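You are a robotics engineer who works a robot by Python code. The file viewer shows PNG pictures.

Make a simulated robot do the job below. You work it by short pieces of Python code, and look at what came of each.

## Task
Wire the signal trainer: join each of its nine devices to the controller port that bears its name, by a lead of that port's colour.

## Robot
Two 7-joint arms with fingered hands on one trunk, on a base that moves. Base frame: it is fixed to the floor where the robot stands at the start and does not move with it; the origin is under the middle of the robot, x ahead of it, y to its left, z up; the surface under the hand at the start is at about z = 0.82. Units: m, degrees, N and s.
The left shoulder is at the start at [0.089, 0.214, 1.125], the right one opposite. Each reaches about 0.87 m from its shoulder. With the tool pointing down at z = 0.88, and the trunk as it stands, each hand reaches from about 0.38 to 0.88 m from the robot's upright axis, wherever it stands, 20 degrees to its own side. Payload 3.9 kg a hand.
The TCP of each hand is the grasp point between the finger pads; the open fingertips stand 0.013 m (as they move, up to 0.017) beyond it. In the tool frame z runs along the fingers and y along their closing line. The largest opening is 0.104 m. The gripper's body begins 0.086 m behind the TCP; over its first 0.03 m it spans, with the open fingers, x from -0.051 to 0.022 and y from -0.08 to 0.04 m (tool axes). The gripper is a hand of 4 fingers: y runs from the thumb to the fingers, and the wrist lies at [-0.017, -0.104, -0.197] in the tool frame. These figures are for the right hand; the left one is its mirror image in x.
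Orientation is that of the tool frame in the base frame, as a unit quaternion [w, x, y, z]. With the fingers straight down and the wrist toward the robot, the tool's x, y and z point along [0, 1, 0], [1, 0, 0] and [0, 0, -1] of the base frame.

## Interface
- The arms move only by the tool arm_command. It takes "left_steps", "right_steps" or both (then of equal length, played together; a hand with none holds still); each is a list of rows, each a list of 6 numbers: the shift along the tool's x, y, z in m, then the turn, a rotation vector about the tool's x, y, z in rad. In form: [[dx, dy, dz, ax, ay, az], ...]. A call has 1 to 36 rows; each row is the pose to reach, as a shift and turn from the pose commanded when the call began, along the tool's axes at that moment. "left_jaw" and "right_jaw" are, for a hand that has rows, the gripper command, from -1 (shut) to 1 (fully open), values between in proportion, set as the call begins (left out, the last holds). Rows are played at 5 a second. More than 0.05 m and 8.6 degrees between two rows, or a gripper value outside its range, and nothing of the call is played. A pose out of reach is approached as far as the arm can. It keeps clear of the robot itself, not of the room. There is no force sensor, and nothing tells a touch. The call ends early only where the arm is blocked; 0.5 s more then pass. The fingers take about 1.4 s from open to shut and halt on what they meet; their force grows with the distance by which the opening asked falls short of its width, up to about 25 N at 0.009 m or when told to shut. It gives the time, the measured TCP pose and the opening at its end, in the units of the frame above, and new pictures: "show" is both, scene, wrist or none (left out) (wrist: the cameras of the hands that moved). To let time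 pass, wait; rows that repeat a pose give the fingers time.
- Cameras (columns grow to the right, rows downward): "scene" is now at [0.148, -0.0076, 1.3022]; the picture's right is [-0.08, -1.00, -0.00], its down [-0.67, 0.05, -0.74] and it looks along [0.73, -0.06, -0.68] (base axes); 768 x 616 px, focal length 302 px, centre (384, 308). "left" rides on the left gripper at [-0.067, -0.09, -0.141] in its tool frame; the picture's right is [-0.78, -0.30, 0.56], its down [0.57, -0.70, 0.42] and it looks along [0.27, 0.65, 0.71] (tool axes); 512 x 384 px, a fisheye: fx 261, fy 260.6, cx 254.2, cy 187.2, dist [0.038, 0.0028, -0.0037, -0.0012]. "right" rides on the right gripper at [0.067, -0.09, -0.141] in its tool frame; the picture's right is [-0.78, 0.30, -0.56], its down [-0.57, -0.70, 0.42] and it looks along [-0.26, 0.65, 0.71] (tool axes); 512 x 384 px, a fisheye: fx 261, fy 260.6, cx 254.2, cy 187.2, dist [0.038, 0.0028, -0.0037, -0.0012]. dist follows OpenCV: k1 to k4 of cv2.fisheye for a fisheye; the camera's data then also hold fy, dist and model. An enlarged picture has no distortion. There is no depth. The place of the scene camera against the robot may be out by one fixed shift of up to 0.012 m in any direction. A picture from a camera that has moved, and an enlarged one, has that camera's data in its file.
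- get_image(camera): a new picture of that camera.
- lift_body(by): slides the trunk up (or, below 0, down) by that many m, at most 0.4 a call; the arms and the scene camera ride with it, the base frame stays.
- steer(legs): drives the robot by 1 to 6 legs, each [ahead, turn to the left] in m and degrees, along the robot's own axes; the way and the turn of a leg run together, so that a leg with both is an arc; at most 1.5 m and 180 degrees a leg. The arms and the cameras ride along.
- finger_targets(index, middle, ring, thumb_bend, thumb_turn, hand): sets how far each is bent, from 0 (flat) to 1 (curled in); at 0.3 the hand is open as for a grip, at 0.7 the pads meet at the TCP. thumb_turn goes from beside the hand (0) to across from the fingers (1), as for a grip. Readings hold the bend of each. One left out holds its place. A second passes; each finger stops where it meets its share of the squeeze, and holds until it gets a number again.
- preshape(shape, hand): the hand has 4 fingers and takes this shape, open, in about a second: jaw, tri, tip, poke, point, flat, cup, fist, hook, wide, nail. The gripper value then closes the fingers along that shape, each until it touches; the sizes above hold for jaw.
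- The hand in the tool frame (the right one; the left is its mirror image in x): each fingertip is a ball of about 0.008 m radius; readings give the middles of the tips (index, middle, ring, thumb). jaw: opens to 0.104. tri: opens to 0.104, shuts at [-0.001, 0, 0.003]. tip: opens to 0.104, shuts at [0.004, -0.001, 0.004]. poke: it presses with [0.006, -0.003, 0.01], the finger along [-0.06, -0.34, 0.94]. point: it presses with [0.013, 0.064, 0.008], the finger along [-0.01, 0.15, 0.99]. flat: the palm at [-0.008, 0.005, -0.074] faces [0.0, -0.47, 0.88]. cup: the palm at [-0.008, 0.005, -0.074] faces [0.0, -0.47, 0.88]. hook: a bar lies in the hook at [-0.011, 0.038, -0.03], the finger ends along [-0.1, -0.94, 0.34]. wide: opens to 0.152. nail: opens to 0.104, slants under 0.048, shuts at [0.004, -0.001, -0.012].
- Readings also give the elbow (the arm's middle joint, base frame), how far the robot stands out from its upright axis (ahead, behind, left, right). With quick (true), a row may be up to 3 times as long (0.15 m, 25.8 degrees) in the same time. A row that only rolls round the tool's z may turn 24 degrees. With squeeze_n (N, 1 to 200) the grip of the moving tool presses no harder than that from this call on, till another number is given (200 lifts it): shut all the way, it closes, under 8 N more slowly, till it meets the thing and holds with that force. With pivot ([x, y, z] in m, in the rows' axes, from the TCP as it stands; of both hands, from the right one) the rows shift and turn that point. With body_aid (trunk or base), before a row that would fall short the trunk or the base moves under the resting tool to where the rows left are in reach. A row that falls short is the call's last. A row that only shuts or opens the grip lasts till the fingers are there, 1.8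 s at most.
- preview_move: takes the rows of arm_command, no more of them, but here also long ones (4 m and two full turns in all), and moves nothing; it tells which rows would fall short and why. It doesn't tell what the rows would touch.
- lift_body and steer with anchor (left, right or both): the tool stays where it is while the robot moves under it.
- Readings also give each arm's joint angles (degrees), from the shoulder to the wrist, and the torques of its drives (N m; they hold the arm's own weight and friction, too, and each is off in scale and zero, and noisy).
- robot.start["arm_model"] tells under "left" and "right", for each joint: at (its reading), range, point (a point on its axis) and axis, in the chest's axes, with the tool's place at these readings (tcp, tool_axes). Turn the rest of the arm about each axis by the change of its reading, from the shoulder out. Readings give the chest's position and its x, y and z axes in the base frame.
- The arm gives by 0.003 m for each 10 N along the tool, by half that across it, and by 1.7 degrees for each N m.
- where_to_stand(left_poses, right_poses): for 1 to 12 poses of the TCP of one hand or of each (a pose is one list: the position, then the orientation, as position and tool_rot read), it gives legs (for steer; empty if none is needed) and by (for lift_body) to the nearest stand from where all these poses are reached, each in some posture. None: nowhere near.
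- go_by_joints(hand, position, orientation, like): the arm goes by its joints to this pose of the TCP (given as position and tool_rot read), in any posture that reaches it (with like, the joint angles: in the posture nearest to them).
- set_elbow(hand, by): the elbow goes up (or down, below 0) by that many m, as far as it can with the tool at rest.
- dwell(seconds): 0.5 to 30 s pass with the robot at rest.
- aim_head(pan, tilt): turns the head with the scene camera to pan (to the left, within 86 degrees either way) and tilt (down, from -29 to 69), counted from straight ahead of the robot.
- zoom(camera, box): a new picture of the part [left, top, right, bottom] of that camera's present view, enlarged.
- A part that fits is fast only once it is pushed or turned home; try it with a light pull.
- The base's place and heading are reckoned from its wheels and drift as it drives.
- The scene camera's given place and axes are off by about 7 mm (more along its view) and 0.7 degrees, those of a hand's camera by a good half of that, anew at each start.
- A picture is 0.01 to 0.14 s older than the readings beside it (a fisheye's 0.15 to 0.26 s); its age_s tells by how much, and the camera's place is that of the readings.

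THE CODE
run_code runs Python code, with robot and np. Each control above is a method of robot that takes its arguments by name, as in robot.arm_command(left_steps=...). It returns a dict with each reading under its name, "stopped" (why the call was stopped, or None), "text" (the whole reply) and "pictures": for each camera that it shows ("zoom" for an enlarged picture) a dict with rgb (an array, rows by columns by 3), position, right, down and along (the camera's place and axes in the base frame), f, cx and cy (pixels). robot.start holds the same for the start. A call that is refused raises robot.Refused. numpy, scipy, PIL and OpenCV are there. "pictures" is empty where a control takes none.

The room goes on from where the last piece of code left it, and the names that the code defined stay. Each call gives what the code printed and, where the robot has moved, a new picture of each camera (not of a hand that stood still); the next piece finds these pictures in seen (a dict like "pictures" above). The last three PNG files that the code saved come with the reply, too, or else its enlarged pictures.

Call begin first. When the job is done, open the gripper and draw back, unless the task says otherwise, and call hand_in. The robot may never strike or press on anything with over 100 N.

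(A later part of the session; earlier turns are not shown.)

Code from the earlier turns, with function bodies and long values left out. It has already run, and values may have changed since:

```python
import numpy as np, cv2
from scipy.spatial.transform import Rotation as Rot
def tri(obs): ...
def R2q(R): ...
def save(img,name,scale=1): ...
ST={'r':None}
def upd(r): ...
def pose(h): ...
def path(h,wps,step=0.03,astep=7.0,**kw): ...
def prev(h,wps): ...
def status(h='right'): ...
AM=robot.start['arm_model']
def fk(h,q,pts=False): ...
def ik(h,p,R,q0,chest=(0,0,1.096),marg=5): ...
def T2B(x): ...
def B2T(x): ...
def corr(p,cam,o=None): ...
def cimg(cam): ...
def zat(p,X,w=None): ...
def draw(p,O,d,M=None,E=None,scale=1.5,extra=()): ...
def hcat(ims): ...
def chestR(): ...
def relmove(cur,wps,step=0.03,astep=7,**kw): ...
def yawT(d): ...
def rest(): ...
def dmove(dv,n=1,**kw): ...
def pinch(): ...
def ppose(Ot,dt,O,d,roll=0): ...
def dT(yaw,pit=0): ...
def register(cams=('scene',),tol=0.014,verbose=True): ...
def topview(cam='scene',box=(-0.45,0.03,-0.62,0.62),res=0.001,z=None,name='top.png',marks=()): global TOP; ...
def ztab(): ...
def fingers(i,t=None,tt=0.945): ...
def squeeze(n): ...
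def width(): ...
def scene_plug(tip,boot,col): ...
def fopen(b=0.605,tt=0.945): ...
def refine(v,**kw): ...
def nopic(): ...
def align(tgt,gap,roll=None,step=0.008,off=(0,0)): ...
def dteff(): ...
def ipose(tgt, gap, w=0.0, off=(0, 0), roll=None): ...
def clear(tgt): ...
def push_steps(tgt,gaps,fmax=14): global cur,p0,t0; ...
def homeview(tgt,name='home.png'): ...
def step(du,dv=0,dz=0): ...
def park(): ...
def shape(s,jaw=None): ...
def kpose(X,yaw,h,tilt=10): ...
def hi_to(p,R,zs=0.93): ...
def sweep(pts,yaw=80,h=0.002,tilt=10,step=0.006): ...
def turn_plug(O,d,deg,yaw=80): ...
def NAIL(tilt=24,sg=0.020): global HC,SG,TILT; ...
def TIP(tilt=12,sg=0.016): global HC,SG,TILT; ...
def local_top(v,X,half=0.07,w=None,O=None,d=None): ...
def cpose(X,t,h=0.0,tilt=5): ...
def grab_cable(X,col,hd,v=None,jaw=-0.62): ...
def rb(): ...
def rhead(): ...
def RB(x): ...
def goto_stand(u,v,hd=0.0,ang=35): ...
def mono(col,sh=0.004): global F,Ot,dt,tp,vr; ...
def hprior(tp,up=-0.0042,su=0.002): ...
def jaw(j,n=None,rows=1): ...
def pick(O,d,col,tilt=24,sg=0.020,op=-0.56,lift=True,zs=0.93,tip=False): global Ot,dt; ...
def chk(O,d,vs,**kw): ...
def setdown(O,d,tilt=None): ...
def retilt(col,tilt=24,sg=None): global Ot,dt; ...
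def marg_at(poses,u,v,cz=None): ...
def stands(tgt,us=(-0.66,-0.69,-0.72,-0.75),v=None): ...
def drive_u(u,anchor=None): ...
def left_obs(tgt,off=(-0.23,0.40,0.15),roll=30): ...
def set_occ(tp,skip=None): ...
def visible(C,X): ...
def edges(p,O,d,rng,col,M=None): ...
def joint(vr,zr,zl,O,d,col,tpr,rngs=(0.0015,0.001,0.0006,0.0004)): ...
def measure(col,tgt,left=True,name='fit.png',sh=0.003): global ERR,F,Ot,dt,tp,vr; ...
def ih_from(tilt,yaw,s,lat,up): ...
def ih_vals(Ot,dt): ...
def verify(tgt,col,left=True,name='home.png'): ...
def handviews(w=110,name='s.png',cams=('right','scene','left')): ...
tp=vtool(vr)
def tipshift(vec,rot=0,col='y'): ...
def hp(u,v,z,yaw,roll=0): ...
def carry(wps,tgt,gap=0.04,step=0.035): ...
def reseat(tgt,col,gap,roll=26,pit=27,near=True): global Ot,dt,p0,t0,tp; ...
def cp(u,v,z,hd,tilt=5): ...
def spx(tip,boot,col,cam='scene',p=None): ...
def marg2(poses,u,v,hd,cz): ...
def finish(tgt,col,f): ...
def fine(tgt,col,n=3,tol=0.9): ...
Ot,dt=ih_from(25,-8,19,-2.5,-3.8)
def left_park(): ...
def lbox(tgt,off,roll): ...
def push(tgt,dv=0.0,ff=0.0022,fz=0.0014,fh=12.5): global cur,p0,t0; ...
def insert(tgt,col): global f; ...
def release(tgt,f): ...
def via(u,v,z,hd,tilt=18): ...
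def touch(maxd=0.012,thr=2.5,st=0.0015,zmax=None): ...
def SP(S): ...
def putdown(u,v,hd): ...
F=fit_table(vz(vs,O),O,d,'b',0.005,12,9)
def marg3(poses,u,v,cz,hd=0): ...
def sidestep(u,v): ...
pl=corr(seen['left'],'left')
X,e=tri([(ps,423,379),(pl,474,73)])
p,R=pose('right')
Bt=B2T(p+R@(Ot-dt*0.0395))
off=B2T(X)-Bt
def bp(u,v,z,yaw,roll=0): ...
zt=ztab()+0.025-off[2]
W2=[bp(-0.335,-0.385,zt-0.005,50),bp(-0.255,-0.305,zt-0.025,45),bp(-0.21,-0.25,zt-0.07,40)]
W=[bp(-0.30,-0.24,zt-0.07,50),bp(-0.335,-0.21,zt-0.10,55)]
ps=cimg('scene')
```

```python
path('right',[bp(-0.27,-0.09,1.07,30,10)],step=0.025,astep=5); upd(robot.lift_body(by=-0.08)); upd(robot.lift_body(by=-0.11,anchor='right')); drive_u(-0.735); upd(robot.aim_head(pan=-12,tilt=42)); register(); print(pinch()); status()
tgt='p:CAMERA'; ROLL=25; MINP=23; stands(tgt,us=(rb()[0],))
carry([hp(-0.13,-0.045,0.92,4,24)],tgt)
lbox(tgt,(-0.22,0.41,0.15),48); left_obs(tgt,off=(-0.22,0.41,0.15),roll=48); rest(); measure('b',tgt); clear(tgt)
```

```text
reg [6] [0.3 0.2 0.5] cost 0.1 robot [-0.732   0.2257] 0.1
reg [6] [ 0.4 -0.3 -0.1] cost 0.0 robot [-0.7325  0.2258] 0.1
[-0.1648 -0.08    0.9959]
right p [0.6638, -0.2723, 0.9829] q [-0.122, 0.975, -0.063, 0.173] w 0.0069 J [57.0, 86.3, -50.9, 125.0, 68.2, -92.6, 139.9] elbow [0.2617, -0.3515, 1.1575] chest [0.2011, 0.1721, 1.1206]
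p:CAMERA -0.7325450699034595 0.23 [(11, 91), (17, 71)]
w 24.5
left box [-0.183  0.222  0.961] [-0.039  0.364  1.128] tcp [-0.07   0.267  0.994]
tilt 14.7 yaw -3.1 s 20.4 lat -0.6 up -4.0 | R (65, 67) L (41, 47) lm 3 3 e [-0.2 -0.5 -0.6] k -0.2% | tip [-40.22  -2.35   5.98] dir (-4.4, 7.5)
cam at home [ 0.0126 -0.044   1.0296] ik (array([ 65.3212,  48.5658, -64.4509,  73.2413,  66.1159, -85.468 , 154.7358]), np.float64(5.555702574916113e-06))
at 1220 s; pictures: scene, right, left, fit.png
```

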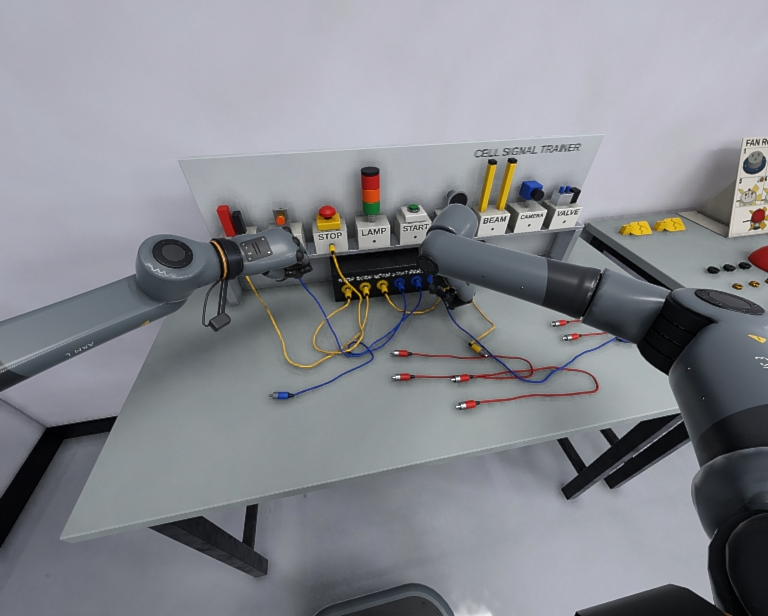

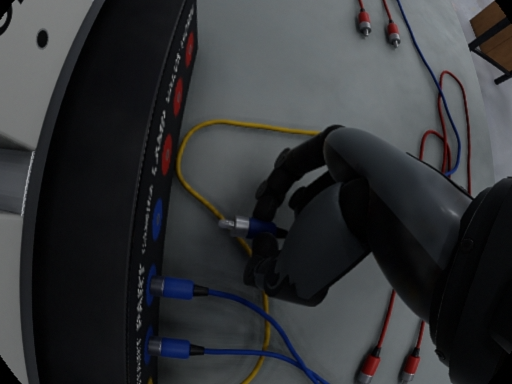

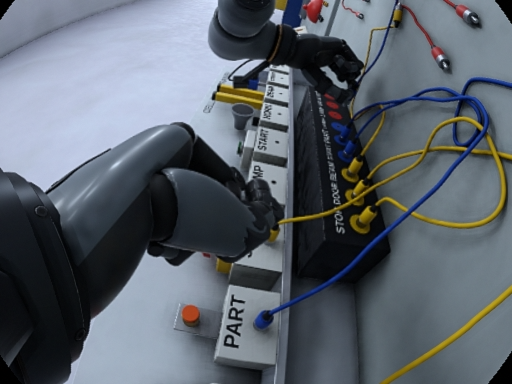

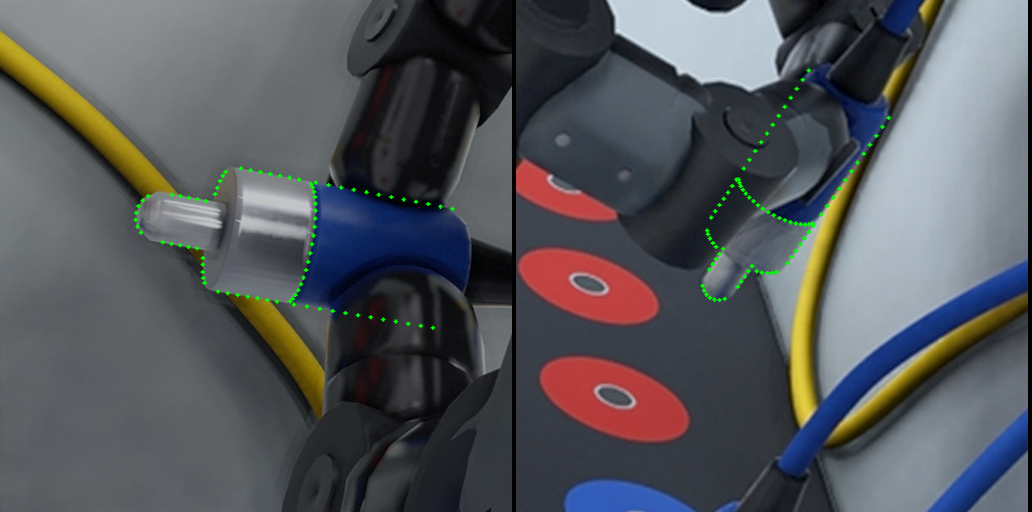

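```python
MINP=20; clear(tgt)
def fine(tgt,col,n=3,tol=0.9):
    for k in range(n):
        relmove(tp,[ipose(tgt,0.003)],step=0.008,astep=3); rest()
        if not measure(col,tgt,near=True): return False
        y,pt=yawT(F['d'])
        if np.hypot(ERR[1],ERR[2])<tol and abs(y)<3.2: return True
    return False
print(fine(tgt,'b'))
```

```text
cam at home [ 0.0207 -0.0437  1.0278] ik (array([ 71.7346,  49.2467, -73.7598,  70.4476,  74.7822, -82.9462, 152.7373]), np.float64(9.746971716117818e-06))
tilt 14.8 yaw -2.9 s 20.4 lat -0.6 up -4.0 | R (67, 69) L (31, 40) lm 0 2 e [-0.4  0.1 -0.6] k -0.1% | tip [-3.21 -0.04  0.66] dir (-2.2, 4.7)
True
at 1222 s; pictures: scene, right, fit.png
```

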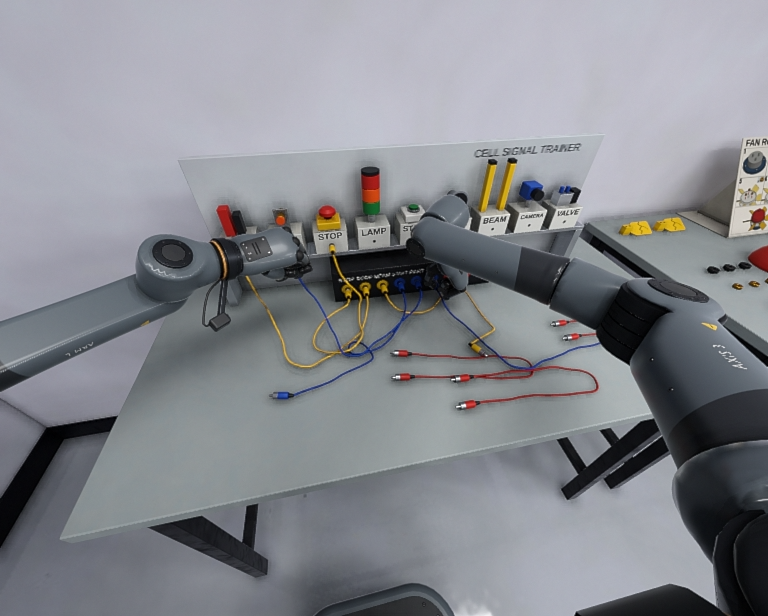

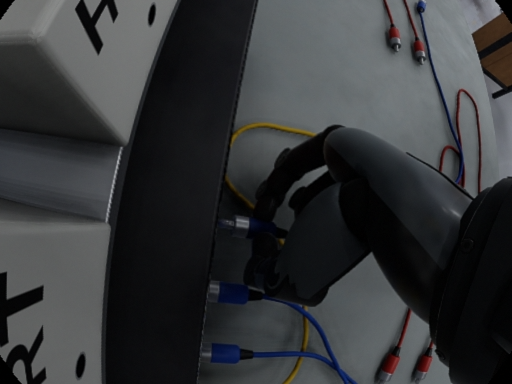

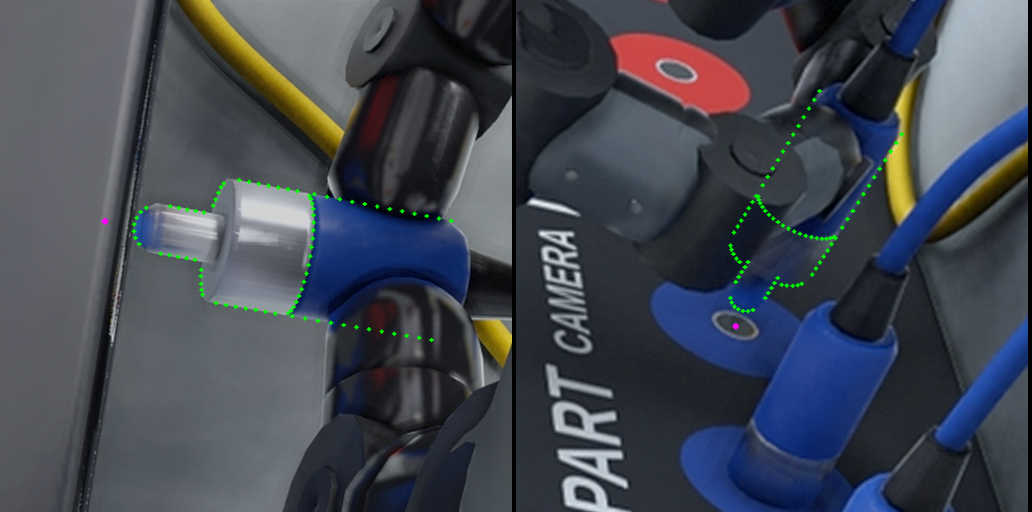

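```python
insert(tgt,'b')
```

```text
0.5:0.5(3|0.4,1.4) -1.5:2.6(5|-1.0,1.1) -3.5:2.4(6|0.6,0.4) -5.5:4.8(6|1.2,0.2) -7.5:6.0(8|-1.2,0.1) -9.5:8.1(10|-0.3,1.9) -11.5:10.2(13|-1.9,1.4) -13.5:8.6(13|-0.4,2.3) -15.5:7.7(16|-0.1,0.9) -17.0:11.0(16|0.1,0.9) -18.3:12.9(16|0.0,0.9)
F [12.9 -0.   2.1] fb [ 0.3 -0.8]
at 1230 s; pictures: scene, right, home.png
```

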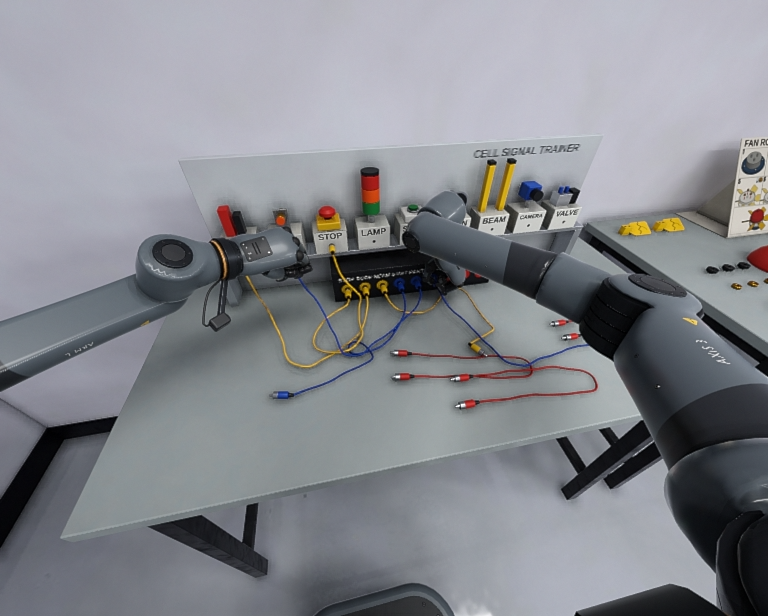

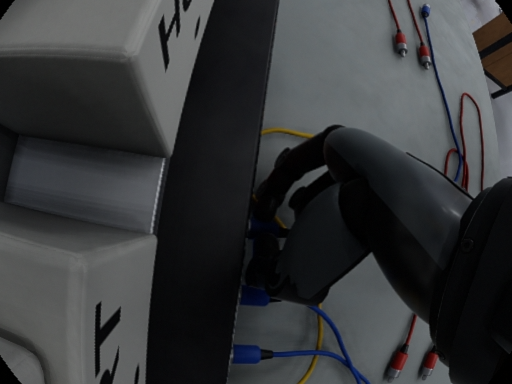

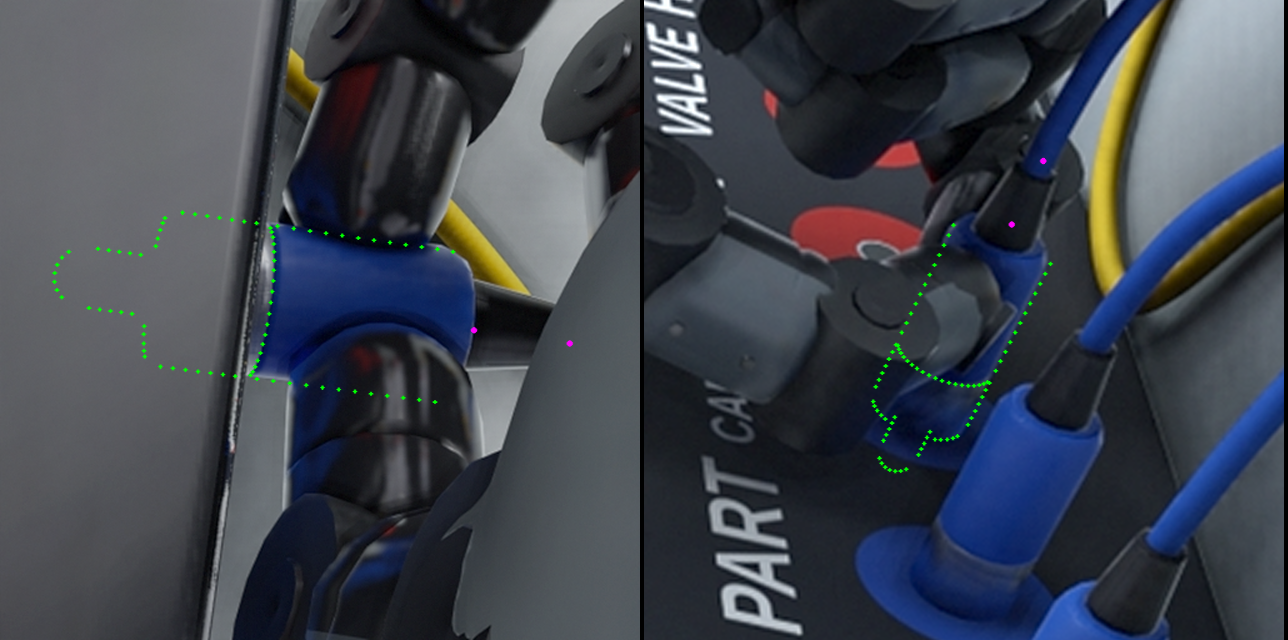

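```python
f=step(1.0,0.1,0); release(tgt,f); verify(tgt,'b'); dmove(-dT(0)*0.03+[0,0,0.04],3); left_park(); park(); topview(box=(-0.42,0.03,-0.6,0.45),res=0.0008)
```

```text
(1.0, 0.1, 0) [16.1 -0.8  2.6] F [15.6  0.8  1.7] w 22.0 q [-0.203, 0.911, -0.32, 0.163] 
eased [ 7.  -0.4 -1.8]
VERIFY p:CAMERA [0.11 0.05 0.3 ] (0.3, -0.2) 105 112
at 1243 s; pictures: scene, right, left, home.png, top.png
```

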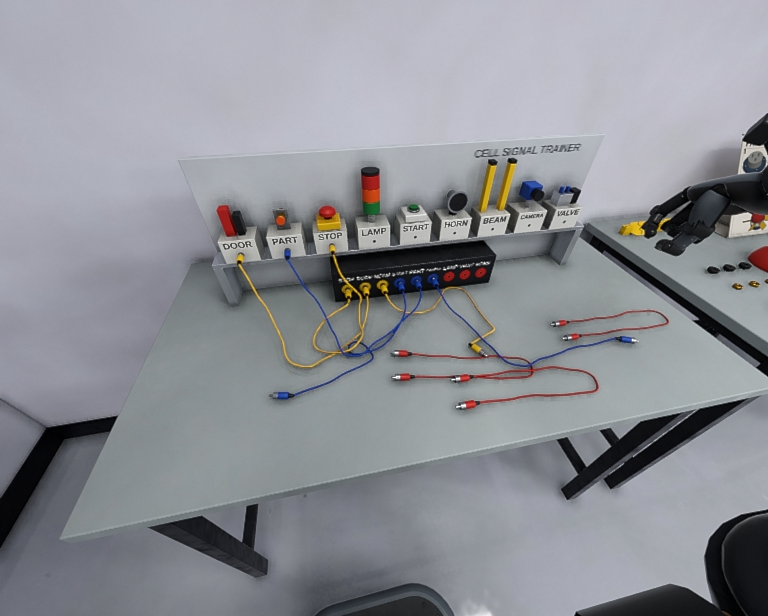

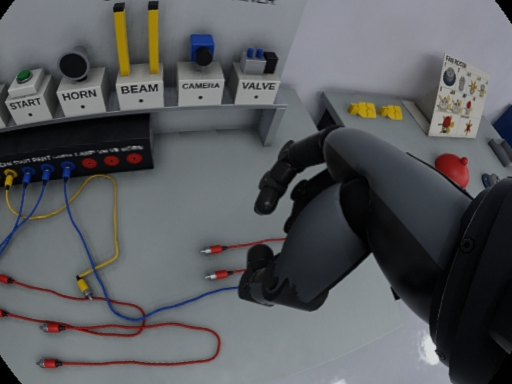

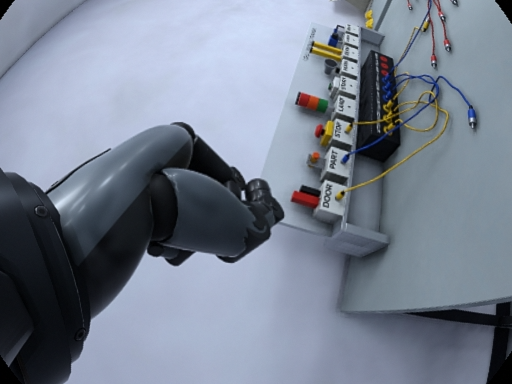

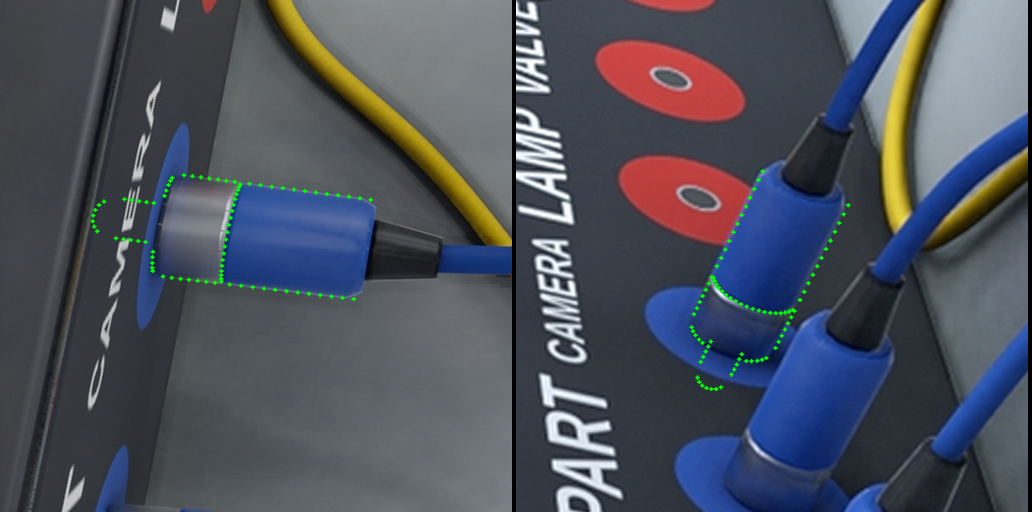

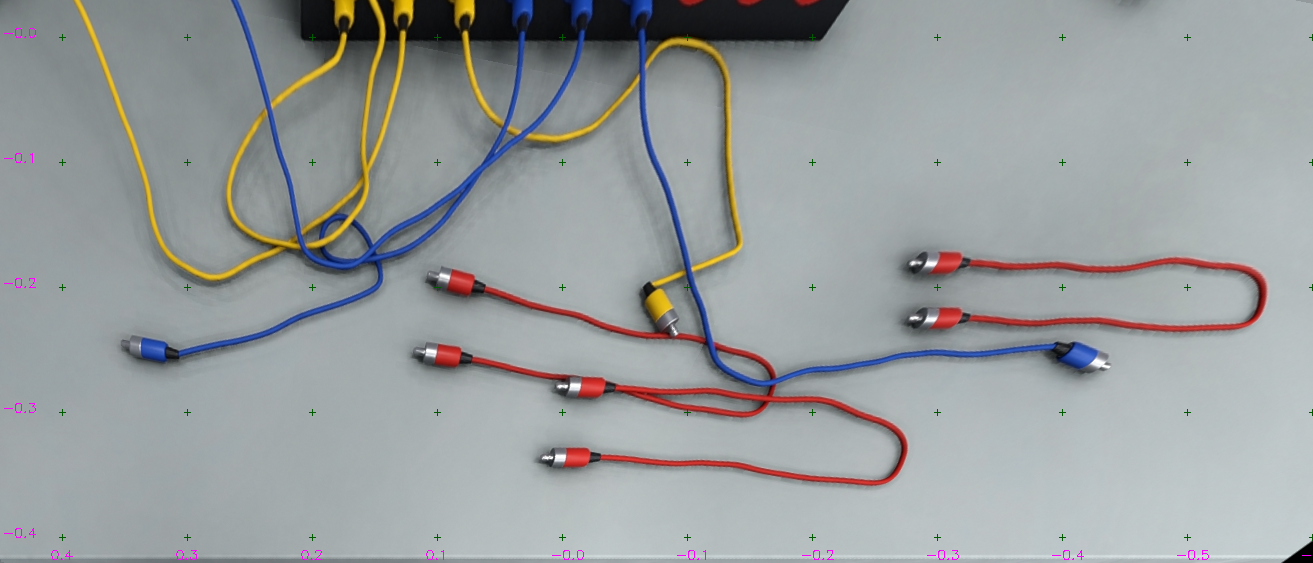

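```python
O,d,z,vs=scene_plug((537,458),(601,456),'r'); S=(B2T(O),yawT(d)[0]); NAIL(25,0.0205); chk(O,d,vs)
# how far the horn's bell sticks out
ps=cimg('scene'); pl=cimg('left'); X0=T2B((0.035,-0.1,1.035)); zs=zat(ps,X0,64); zl=zat(pl,X0,60)
ex=[T2B((u,-0.1,1.035)) for u in (0.02,0.03,0.04,0.05)]; save(hcat([draw(zs,None,None,scale=0.7,extra=ex),draw(zl,None,None,scale=1,extra=ex)]),'a.png')
upd(robot.lift_body(by=0.09)); drive_u(-0.83); O,d=SP(S); via(-0.29,-0.1,1.07,85,22)
ok=pick(O,d,'r',tilt=25,sg=0.0205); print(ok)
```

```text
scene plug [-0.337   0.0101  0.8259] (90.2, 0.2) 79 83 93
reg [9] [-0.   0.7  0.4] cost 0.1 robot [-0.826   0.2203] 0.3
hover e [-0.4 -0.  -0.  -0.2 -0.4 -1.5] 5 plug [-0.3362  0.0097  0.8249] (90.5, 0.2) 77 81 91 moved [ 0.7 -0.6 -1. ]
touch [-0.3355 -0.0121  0.8294] [ 1.2 -0.4 -5.4] above axis 3.5
shut 27.3
inhand tilt 25.0 yaw -7.9 s 21.0 lat -2.9 up -4.8 59 69 [74] w 24.5 
True
at 1259 s; pictures: scene, right, left, chk.png, a.png, pick.png
```

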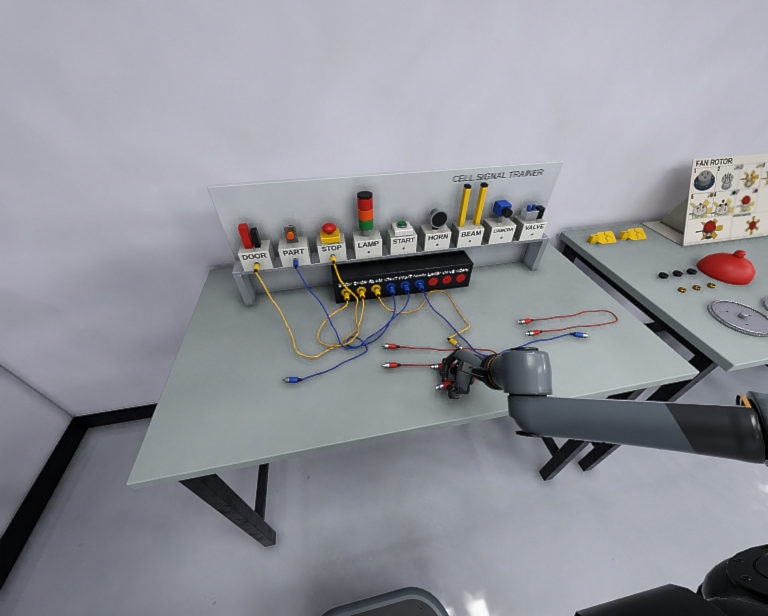

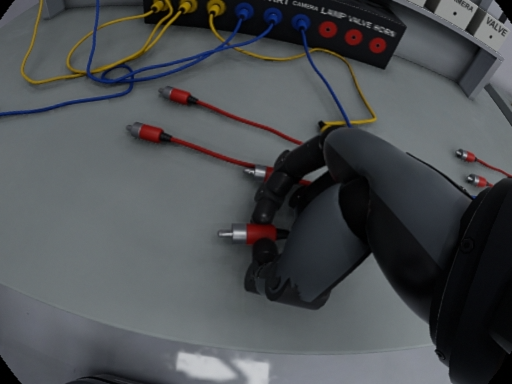

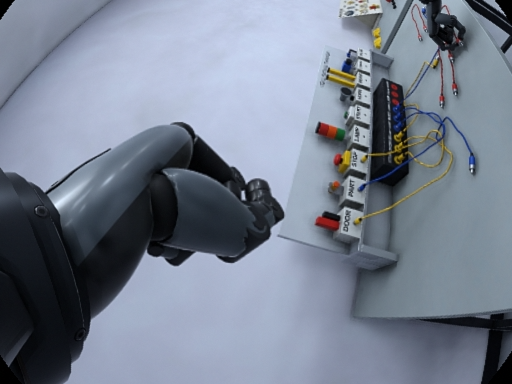

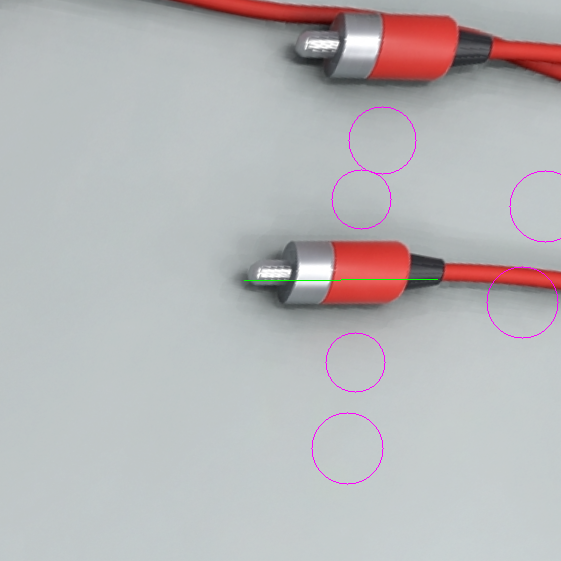

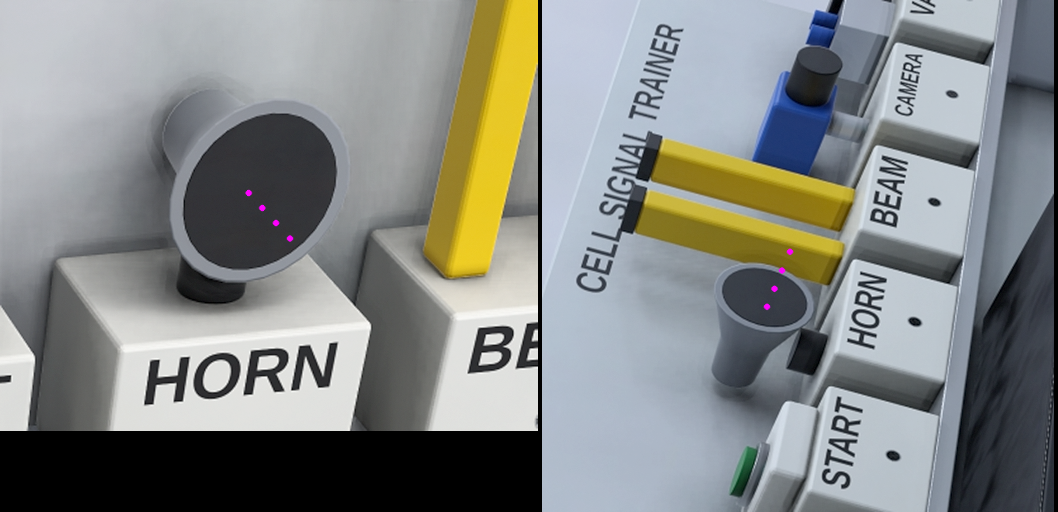

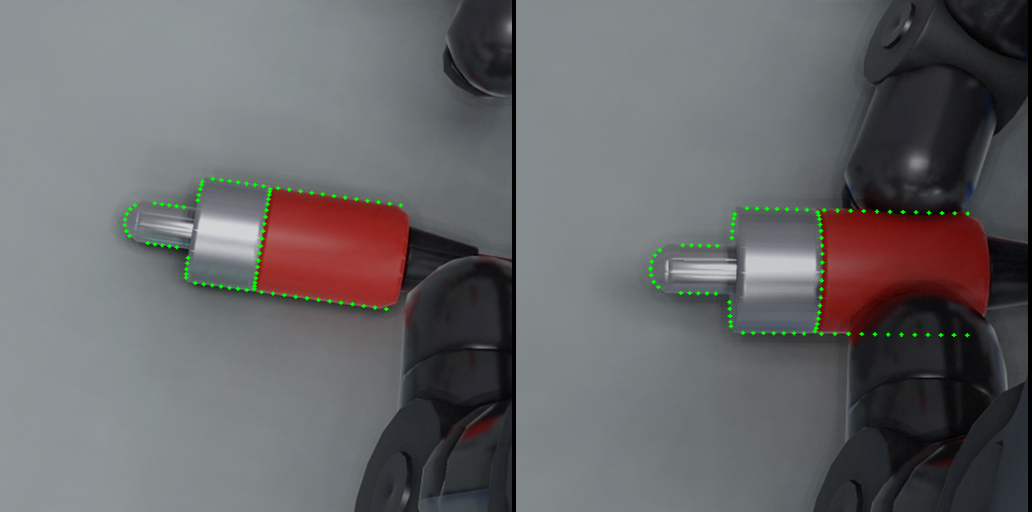

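```python
W=[hp(-0.335,-0.01,0.91,88),hp(-0.325,-0.08,1.02,88),hp(-0.31,-0.13,1.11,85)]; print(prev('right',W)[:150]); path('right',W,step=0.02)
upd(robot.lift_body(by=0.12)); path('right',[hp(-0.31,-0.08,1.27,80)],step=0.02); upd(robot.lift_body(by=0.13)); upd(robot.dwell(seconds=2.5)); print(width(),pinch())
```

```text
every row is in reach
right fingertips at the last pose, as now bent (base frame): [[0.518, -0.306, 1.114], [0.489, -0.328, 1.149], [0.473, -0.341, 1.
24.6 [-0.3106 -0.1031  1.4042]
at 1272 s; pictures: scene, right, left
```

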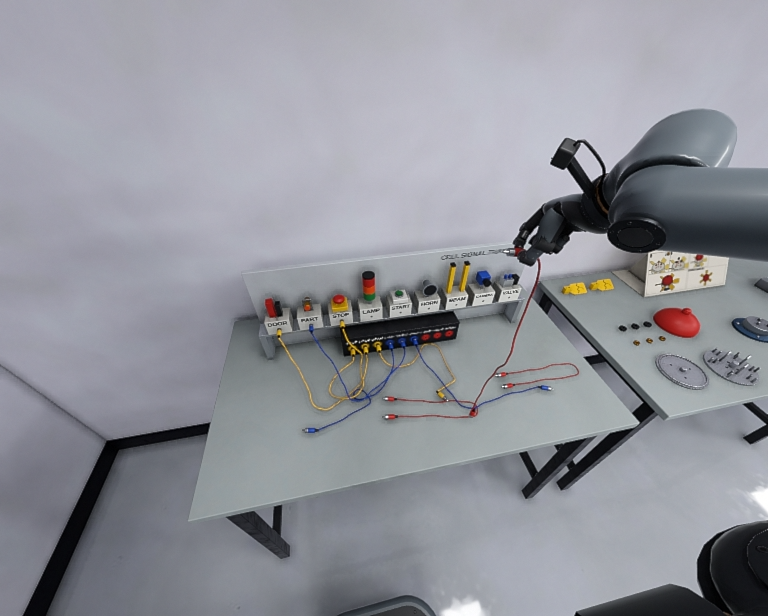

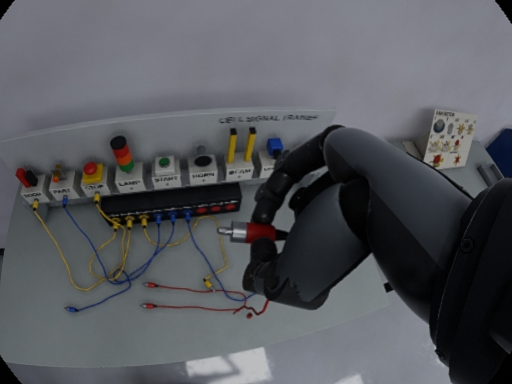

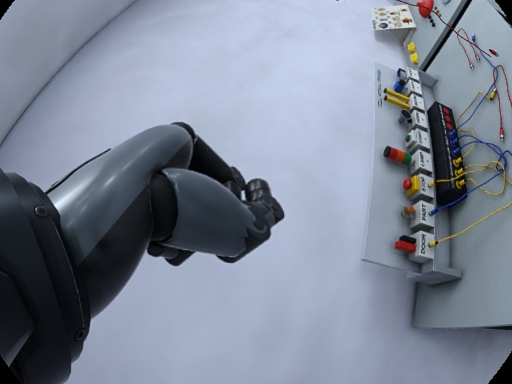

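```python
ps=corr(seen['scene'],'scene'); pl=corr(seen['left'],'left'); X,e=tri([(ps,474,412),(pl,493,54)]); p,R=pose('right'); Bt=B2T(p+R@(Ot-dt*0.0395)); off=B2T(X)-Bt; print(B2T(X),e,Bt,off)
zt=ztab()+0.025-off[2]; print('touchdown z',zt); tu,tv=-0.378-off[0],-0.235-off[1]
W=[bp(tu,tv,1.41,60)]; W2=[bp(tu,tv,zt-0.004,60),bp(tu+0.075,tv+0.025,zt-0.022,55),bp(tu+0.115,tv+0.04,zt-0.075,50)]
print(prev('right',W+W2)[:200])
path('right',W,step=0.012,astep=3); upd(robot.dwell(seconds=4)); path('right',W2[:1],step=0.012); path('right',W2[1:],step=0.025,astep=4); rest()
ps=cimg('scene'); save(zat(ps,T2B((-0.32,-0.22,0.83)),150)['rgb'],'a.png')
```

```text
[-0.3264 -0.1207  0.9024] [0.001 0.001] [-0.3167 -0.1207  1.3993] [-0.0097  0.     -0.4969]
touchdown z 1.3408222671571055
every row is in reach
right fingertips at the last pose, as now bent (base frame): [[0.569, -0.36, 1.272], [0.532, -0.361, 1.306], [0.512, -0.363, 1.305], [0.556, -0.339, 1.272]]
at 1286 s; pictures: scene, right, a.png
```

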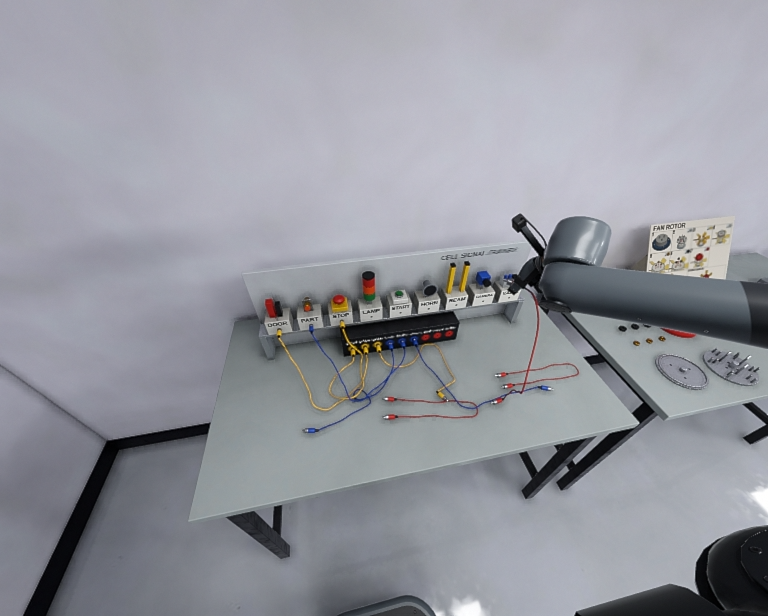

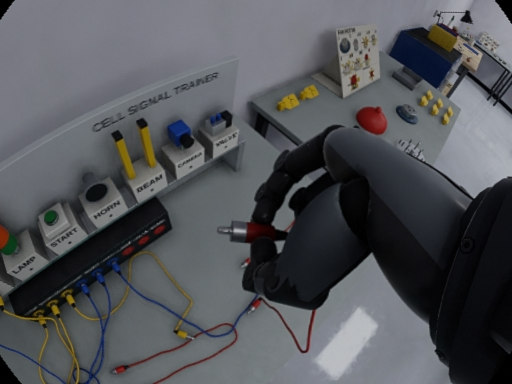

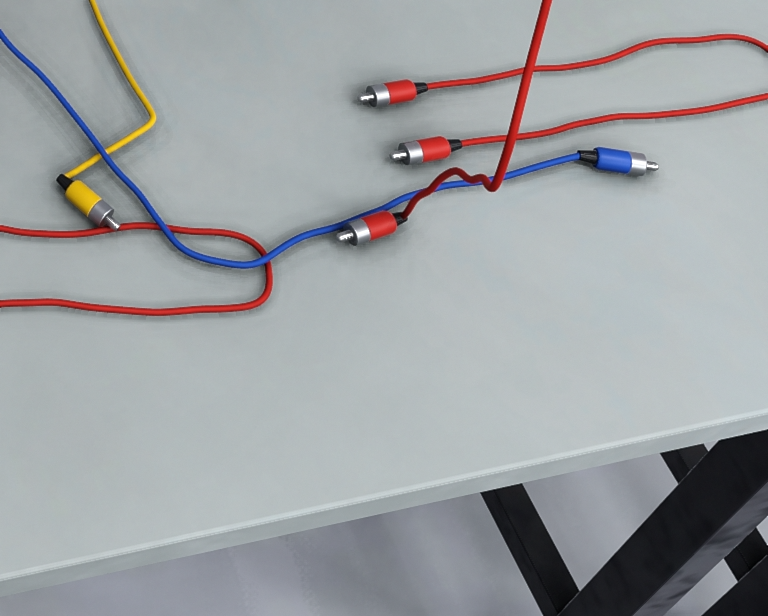

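```python
W=[bp(-0.29,-0.23,1.39,60),bp(-0.36,-0.1,1.41,75),bp(-0.365,0.17,1.41,80)]; W2=[bp(-0.365,0.17,zt-0.004,80),bp(-0.368,0.08,zt-0.022,80),bp(-0.37,0.0,zt-0.075,80)]
print(prev('right',W+W2)[:200])
path('right',W,step=0.016,astep=4); upd(robot.dwell(seconds=4)); path('right',W2[:1],step=0.012); path('right',W2[1:],step=0.025,astep=4); upd(robot.lift_body(by=-0.06)); path('right',[bp(-0.365,-0.08,zt-0.17,70)],step=0.02); upd(robot.lift_body(by=-0.06)); rest()
```

```text
right hand would fall short: row 7, 8 (row 7: joint 1, 4 at its end (1 is at the shoulder); short by 0.021 m and 0.0 degrees; another posture of the arm reaches the last pose; with body_aid the robot 
path off: 0.1161 m 0.3 deg
time: 1302.6
left_position: [0.6446, 0.4681, 1.4606]
left_tool_rot: [0.234, 0.889, 0.139, 0.369]
left_width: 0.0
left_shape: fist
left_bend: [1.0, 1.0, 1.0, 0.85, 0.84]
left_fingertips: [[-0.0082, -0.005, -0.0565], [0.0104, -0.0072, -0.0559], [0.0297, -0.0092, -0.0612], [-0.0211, 0.0163, -0.0178]]
left_joint angles: [-43.9, 66.0, 51.7, 114.0, -36.9, 47.3, 82.3]
left_joint torques: [1.72, 8.15, 9.9
path off: 0.1859 m 8.9 deg
time: 1304.8
left_position: [0.6434, 0.4669, 1.4012]
left_tool_rot: [0.234, 0.889, 0.139, 0.369]
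left_width: 0.0
left_shape: fist
left_bend: [1.0, 1.0, 1.0, 0.85, 0.84]
left_fingertips: [[-0.0082, -0.005, -0.0565], [0.0104, -0.0072, -0.0559], [0.0297, -0.0092, -0.0612], [-0.0211, 0.0163, -0.0178]]
left_joint angles: [-43.7, 66.0, 51.6, 114.0, -37.0, 47.3, 82.3]
left_joint torques: [1.68, 7.97, 10.
at 1307 s; pictures: scene, right, left
```

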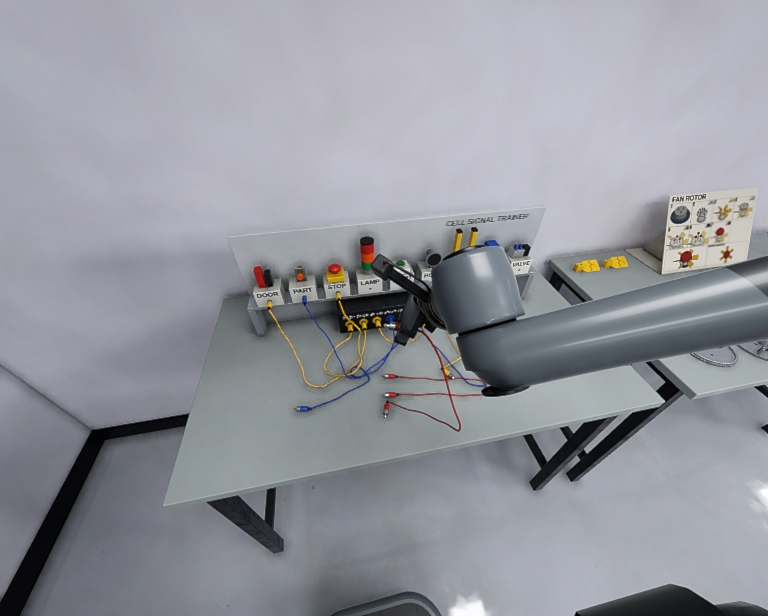

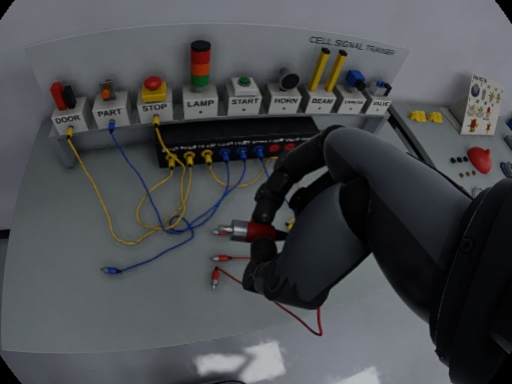

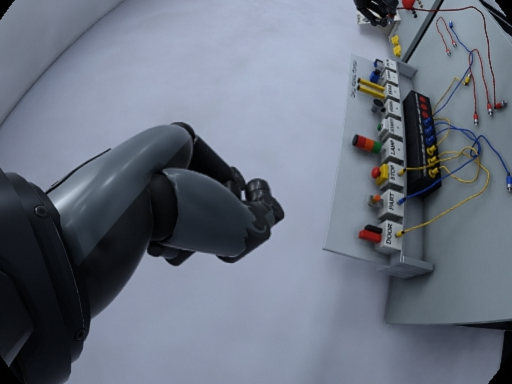

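```python
status(); print(pinch())
W=[bp(-0.29,0.03,1.15,70),bp(-0.26,-0.06,1.10,50,5),bp(-0.22,-0.11,1.05,25,15)]; t=prev('right',W); print(t[:200])
if t.startswith('every'):
    path('right',W,step=0.02,astep=5); upd(robot.lift_body(by=-0.06)); upd(robot.lift_body(by=-0.16,anchor='right')); rest(); status(); print(pinch())
```

```text
right p [0.5302, -0.0441, 1.1861] q [-0.12, 0.917, 0.334, 0.18] w 0.0056 J [-66.3, 131.5, 64.4, 143.8, 53.7, -60.5, 137.9] elbow [0.1686, -0.2827, 1.4803] chest [0.1075, 0.1983, 1.3469]
[-0.3564  0.1035  1.1994]
right hand would fall short: row 3 (row 3: joint 1, 2 at its end (1 is at the shoulder); short by 0.06 m and 18.0 degrees; another posture of the arm reaches the last pose; with body_aid the robot loo
at 1307 s; pictures: scene
```

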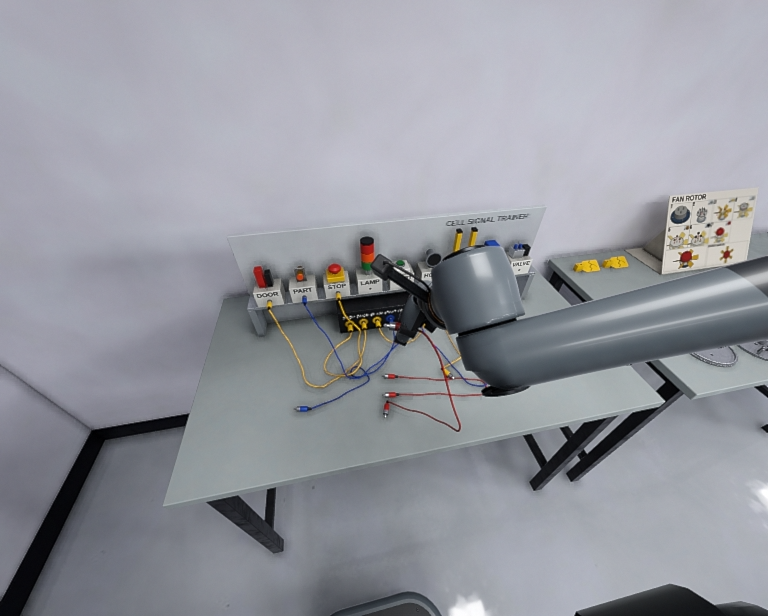

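```python
path('right',[bp(-0.28,0.03,1.16,72)],step=0.02,astep=5); upd(robot.set_elbow(hand='right',by=-0.25)); status()
W=[bp(-0.26,-0.06,1.10,50,5),bp(-0.22,-0.11,1.05,25,15)]; t=prev('right',W); print(t[:200])
if t.startswith('every'):
    path('right',W,step=0.02,astep=5); upd(robot.lift_body(by=-0.06)); upd(robot.lift_body(by=-0.16,anchor='right')); rest(); status(); print(pinch())
```

```text
right p [0.5968, -0.123, 1.1523] q [-0.114, 0.936, 0.278, 0.185] w 0.0057 J [-64.8, 138.0, 53.9, 127.0, 53.8, -50.2, 138.1] elbow [0.1931, -0.2707, 1.4832] chest [0.1067, 0.1982, 1.3481]
right hand would fall short: row 2 (row 2: joint 1, 2 at its end (1 is at the shoulder); short by 0.061 m and 18.0 degrees; another posture of the arm reaches the last pose; with body_aid the robot lo
at 1310 s; pictures: scene, right
```

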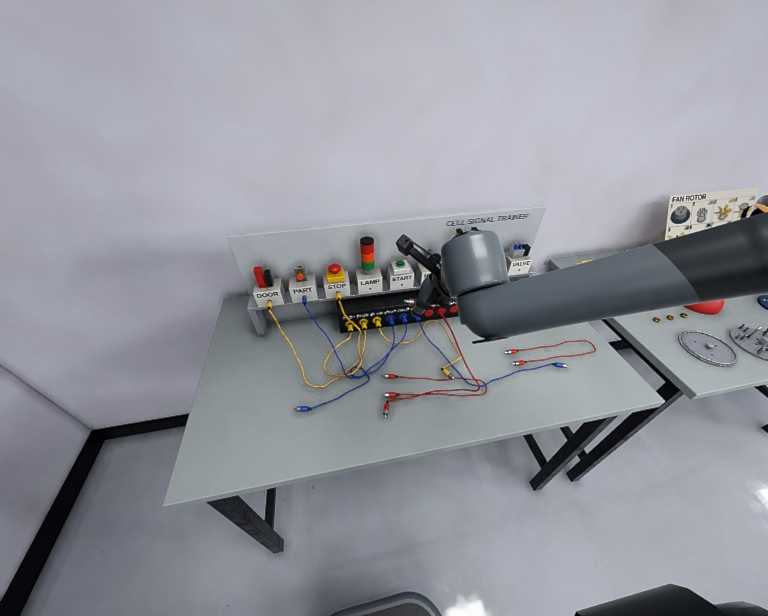

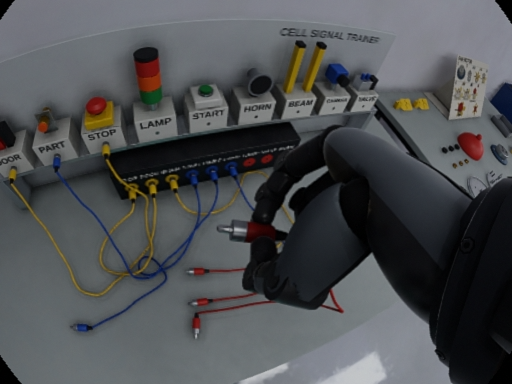

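```python
print(ST['r']['text'][:300]); q=np.array(ST['r']['right_joint angles']); p0_,R0_,P0=fk('right',q,True); rg=np.array(AM['right']['range']); print(AM['right']['axis'][:3])
def null(q,dirn,n=200,st=1.5):
    out=[]; pv=None
    for i in range(n):
        pp,RR=fk('right',q); J=np.zeros((6,7))
        for k in range(7):
            dq=q.copy(); dq[k]+=0.01; p2,R2=fk('right',dq); J[:,k]=np.r_[(p2-pp)*3,Rot.from_matrix(R2@RR.T).as_rotvec()]/0.01
        nv=np.linalg.svd(J)[2][-1]; nv*=np.sign(nv@pv) if pv is not None else np.sign(nv[0])*dirn; pv=nv
        q=q+nv*st+np.linalg.pinv(J)@np.r_[(p0_-pp)*3,Rot.from_matrix(R0_@RR.T).as_rotvec()]
        if i%12==0: print(q.round(),fk('right',q,True)[2][3].round(3))
        if (q<rg[:,0]).any() or (q>rg[:,1]).any(): print('limit',q.round()); break
null(q.copy(),1,160); print(); null(q.copy(),-1,60)
```

```text
time: 1309.7
left_position: [0.644, 0.4674, 1.3406]
left_tool_rot: [0.234, 0.889, 0.139, 0.369]
left_width: 0.0
left_shape: fist
left_bend: [1.0, 1.0, 1.0, 0.85, 0.84]
left_fingertips: [[-0.0082, -0.005, -0.0565], [0.0104, -0.0072, -0.0559], [0.0297, -0.0092, -0.0612], [-0.0211, 0.0163, -0.0178]]
le
[[-0.0001, -0.9553, 0.2956], [-0.6996, -0.2112, -0.6826], [0.334, -0.9412, -0.051]]
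[-64. 138.  53. 127.  54. -50. 138.] [ 0.211 -0.427  0.137]
[-53. 142.  41. 128.  55. -44. 143.] [ 0.212 -0.409  0.163]
limit [-44. 147.  32. 128.  56. -39. 147.]

[-66. 138.  55. 127.  54. -51. 138.] [ 0.211 -0.43   0.133]
limit [-67. 138.  56. 127.  54. -51. 137.]
at 1310 s; pictures: none, as the robot has not moved
```

```python
def Jn(q):
    pp,RR=fk('right',q); J=np.zeros((6,7))
    for k in range(7):
        dq=q.copy(); dq[k]+=0.01; p2,R2=fk('right',dq); J[:,k]=np.r_[(p2-pp)*3,Rot.from_matrix(R2@RR.T).as_rotvec()]/0.01
    return pp,RR,J
def track(q,dp,n=20):
    for i in range(1,n+1):
        for it in range(3):
            pp,RR,J=Jn(q); q=q+np.linalg.pinv(J)@np.r_[(p0_+np.array(dp)*i/n-pp)*3,Rot.from_matrix(R0_@RR.T).as_rotvec()]
    return q
def swing(q,dirn,n=150,st=2.5):
    pa,Ra=fk('right',q); pv=None; low=9
    for i in range(n):
        pp,RR,J=Jn(q); nv=np.linalg.svd(J)[2][-1]; nv*=np.sign(nv@pv) if pv is not None else np.sign(nv[0])*dirn; pv=nv
        q=q+nv*st+np.linalg.pinv(J)@np.r_[(pa-pp)*3,Rot.from_matrix(Ra@RR.T).as_rotvec()]
        if (q<rg[:,0]).any() or (q>rg[:,1]).any(): break
    return q.round(),fk('right',q,True)[2][3][2].round(2)
for dp in ([0.1,0,0],[0.2,0,0],[0,0,0.2],[0.1,0,0.2],[0.15,0,0.15],[0.1,0,-0.15]):
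    q1=track(q.copy(),dp); print(dp,q1.round(),'|',*swing(q1,1),'|',*swing(q1,-1))
```

```text
[0.1, 0, 0] [-69. 153.  56. 104.  66. -42. 128.] | [-67. 153.  55. 104.  67. -41. 129.] 0.13 | [-70. 152.  58. 103.  66. -43. 128.] 0.13
[0.2, 0, 0] [-77. 170.  61.  71.  86. -39. 107.] | [-76. 170.  59.  72.  87. -38. 107.] 0.1 | [-78. 169.  63.  71.  84. -39. 107.] 0.09
[0, 0, 0.2] [-46. 132.  69. 120.  90. -68. 112.] | [-11. 147.  31. 122. 107. -50. 109.] 0.24 | [-68. 131.  91. 120.  83. -75. 112.] 0.14
[0.1, 0, 0.2] [-53. 148.  68.  96.  94. -61. 103.] | [-52. 148.  66.  96.  94. -60. 103.] 0.18 | [-55. 148.  70.  96.  93. -62. 103.] 0.18
[0.15, 0, 0.15] [-61. 156.  66.  86.  93. -54. 102.] | [-59. 157.  65.  86.  94. -53. 102.] 0.16 | [-62. 156.  68.  86.  91. -55. 102.] 0.16
[0.1, 0, -0.15] [-87. 164.  53.  91.  42. -33. 149.] | [-86. 164.  51.  91.  42. -32. 150.] 0.06 | [-88. 163.  54.  91.  42. -34. 148.] 0.05
at 1310 s; pictures: none, as the robot has not moved
```

```python
pt,Rt=bp(-0.28,-0.02,1.16,65); C=chestR(); ch=np.array(ST['r']['chest position'])
qs,e,ea,el=ik('right',C.T@(pt-ch),C.T@Rt,np.array([70,70,-60,120,60,-70,90.]),chest=(0,0,0),marg=8); print(qs.round(),e,ea)
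for s in np.linspace(0,1,9):
    pp,RR,P=fk('right',q+(qs-q)*s,True); print(B2T(ch+C@pp).round(3),yawT(C@RR@dt),B2T(ch+C@P[3]).round(2))
```

```text
[ 31.  73. -37. 132.  39. -83. 117.] 1.7841278116325635e-05 0.0012826220759084108
[-0.272  0.047  1.152] (72.0, 0.1) [-0.62 -0.21  1.48]
[-0.257 -0.044  1.19 ] (64.0, -3.5) [-0.66 -0.23  1.49]
[-0.26  -0.118  1.216] (56.4, -4.3) [-0.7  -0.25  1.48]
[-0.271 -0.168  1.224] (50.5, -3.4) [-0.72 -0.27  1.46]
[-0.281 -0.19   1.215] (47.2, -1.9) [-0.74 -0.28  1.42]
[-0.283 -0.182  1.195] (46.9, -0.5) [-0.73 -0.29  1.38]
[-0.279 -0.145  1.173] (49.9, 0.5) [-0.72 -0.29  1.34]
[-0.271 -0.082  1.157] (56.1, 0.9) [-0.68 -0.28  1.31]
[-0.269 -0.003  1.151] (65.0, 0.0) [-0.64 -0.26  1.28]
at 1310 s; pictures: none, as the robot has not moved
```

```python
W=[bp(-0.28,0.12,1.13,75)]; t=prev('right',W); print(t[:120])
if t.startswith('every'): path('right',W,step=0.02)
q=np.array(ST['r']['right_joint angles']); pt,Rt=bp(-0.28,0.07,1.13,68); C=chestR(); ch=np.array(ST['r']['chest position'])
qs,e,ea,el=ik('right',C.T@(pt-ch),C.T@Rt,qs,chest=(0,0,0),marg=8); print(q,qs.round(),e)
PP=np.array([B2T(ch+C@fk('right',q+(qs-q)*s)[0]) for s in np.linspace(0,1,9)]); print(PP.min(0),PP.max(0))
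if PP[:,0].max()<-0.15 and PP[:,2].min()>1.02:
    upd(robot.go_by_joints(hand='right',position=[float(x) for x in pt],orientation=R2q(Rt),like=[float(x) for x in qs])); rest(); status(); print(width())
```

```text
right hand would fall short: row 1 (row 1: joint 1, 2 at its end (1 is at the shoulder); short by 0.044 m and 1.0 degree
[-64.8 138.   53.9 127.   53.8 -50.2 138.1] [ 36.  55. -46. 128.  27. -92. 118.] 1.5018714000780848e-05
[-0.2889 -0.2249  1.1138] [-0.2541  0.0874  1.2192]
right p [0.6079, -0.0853, 1.122] q [-0.103, 0.945, 0.245, 0.192] w 0.006 J [33.2, 52.2, -44.2, 127.9, 24.8, -93.1, 116.0] elbow [0.219, -0.2703, 1.2094] chest [0.1067, 0.1986, 1.3493]
23.7
at 1315 s; pictures: scene, right
```

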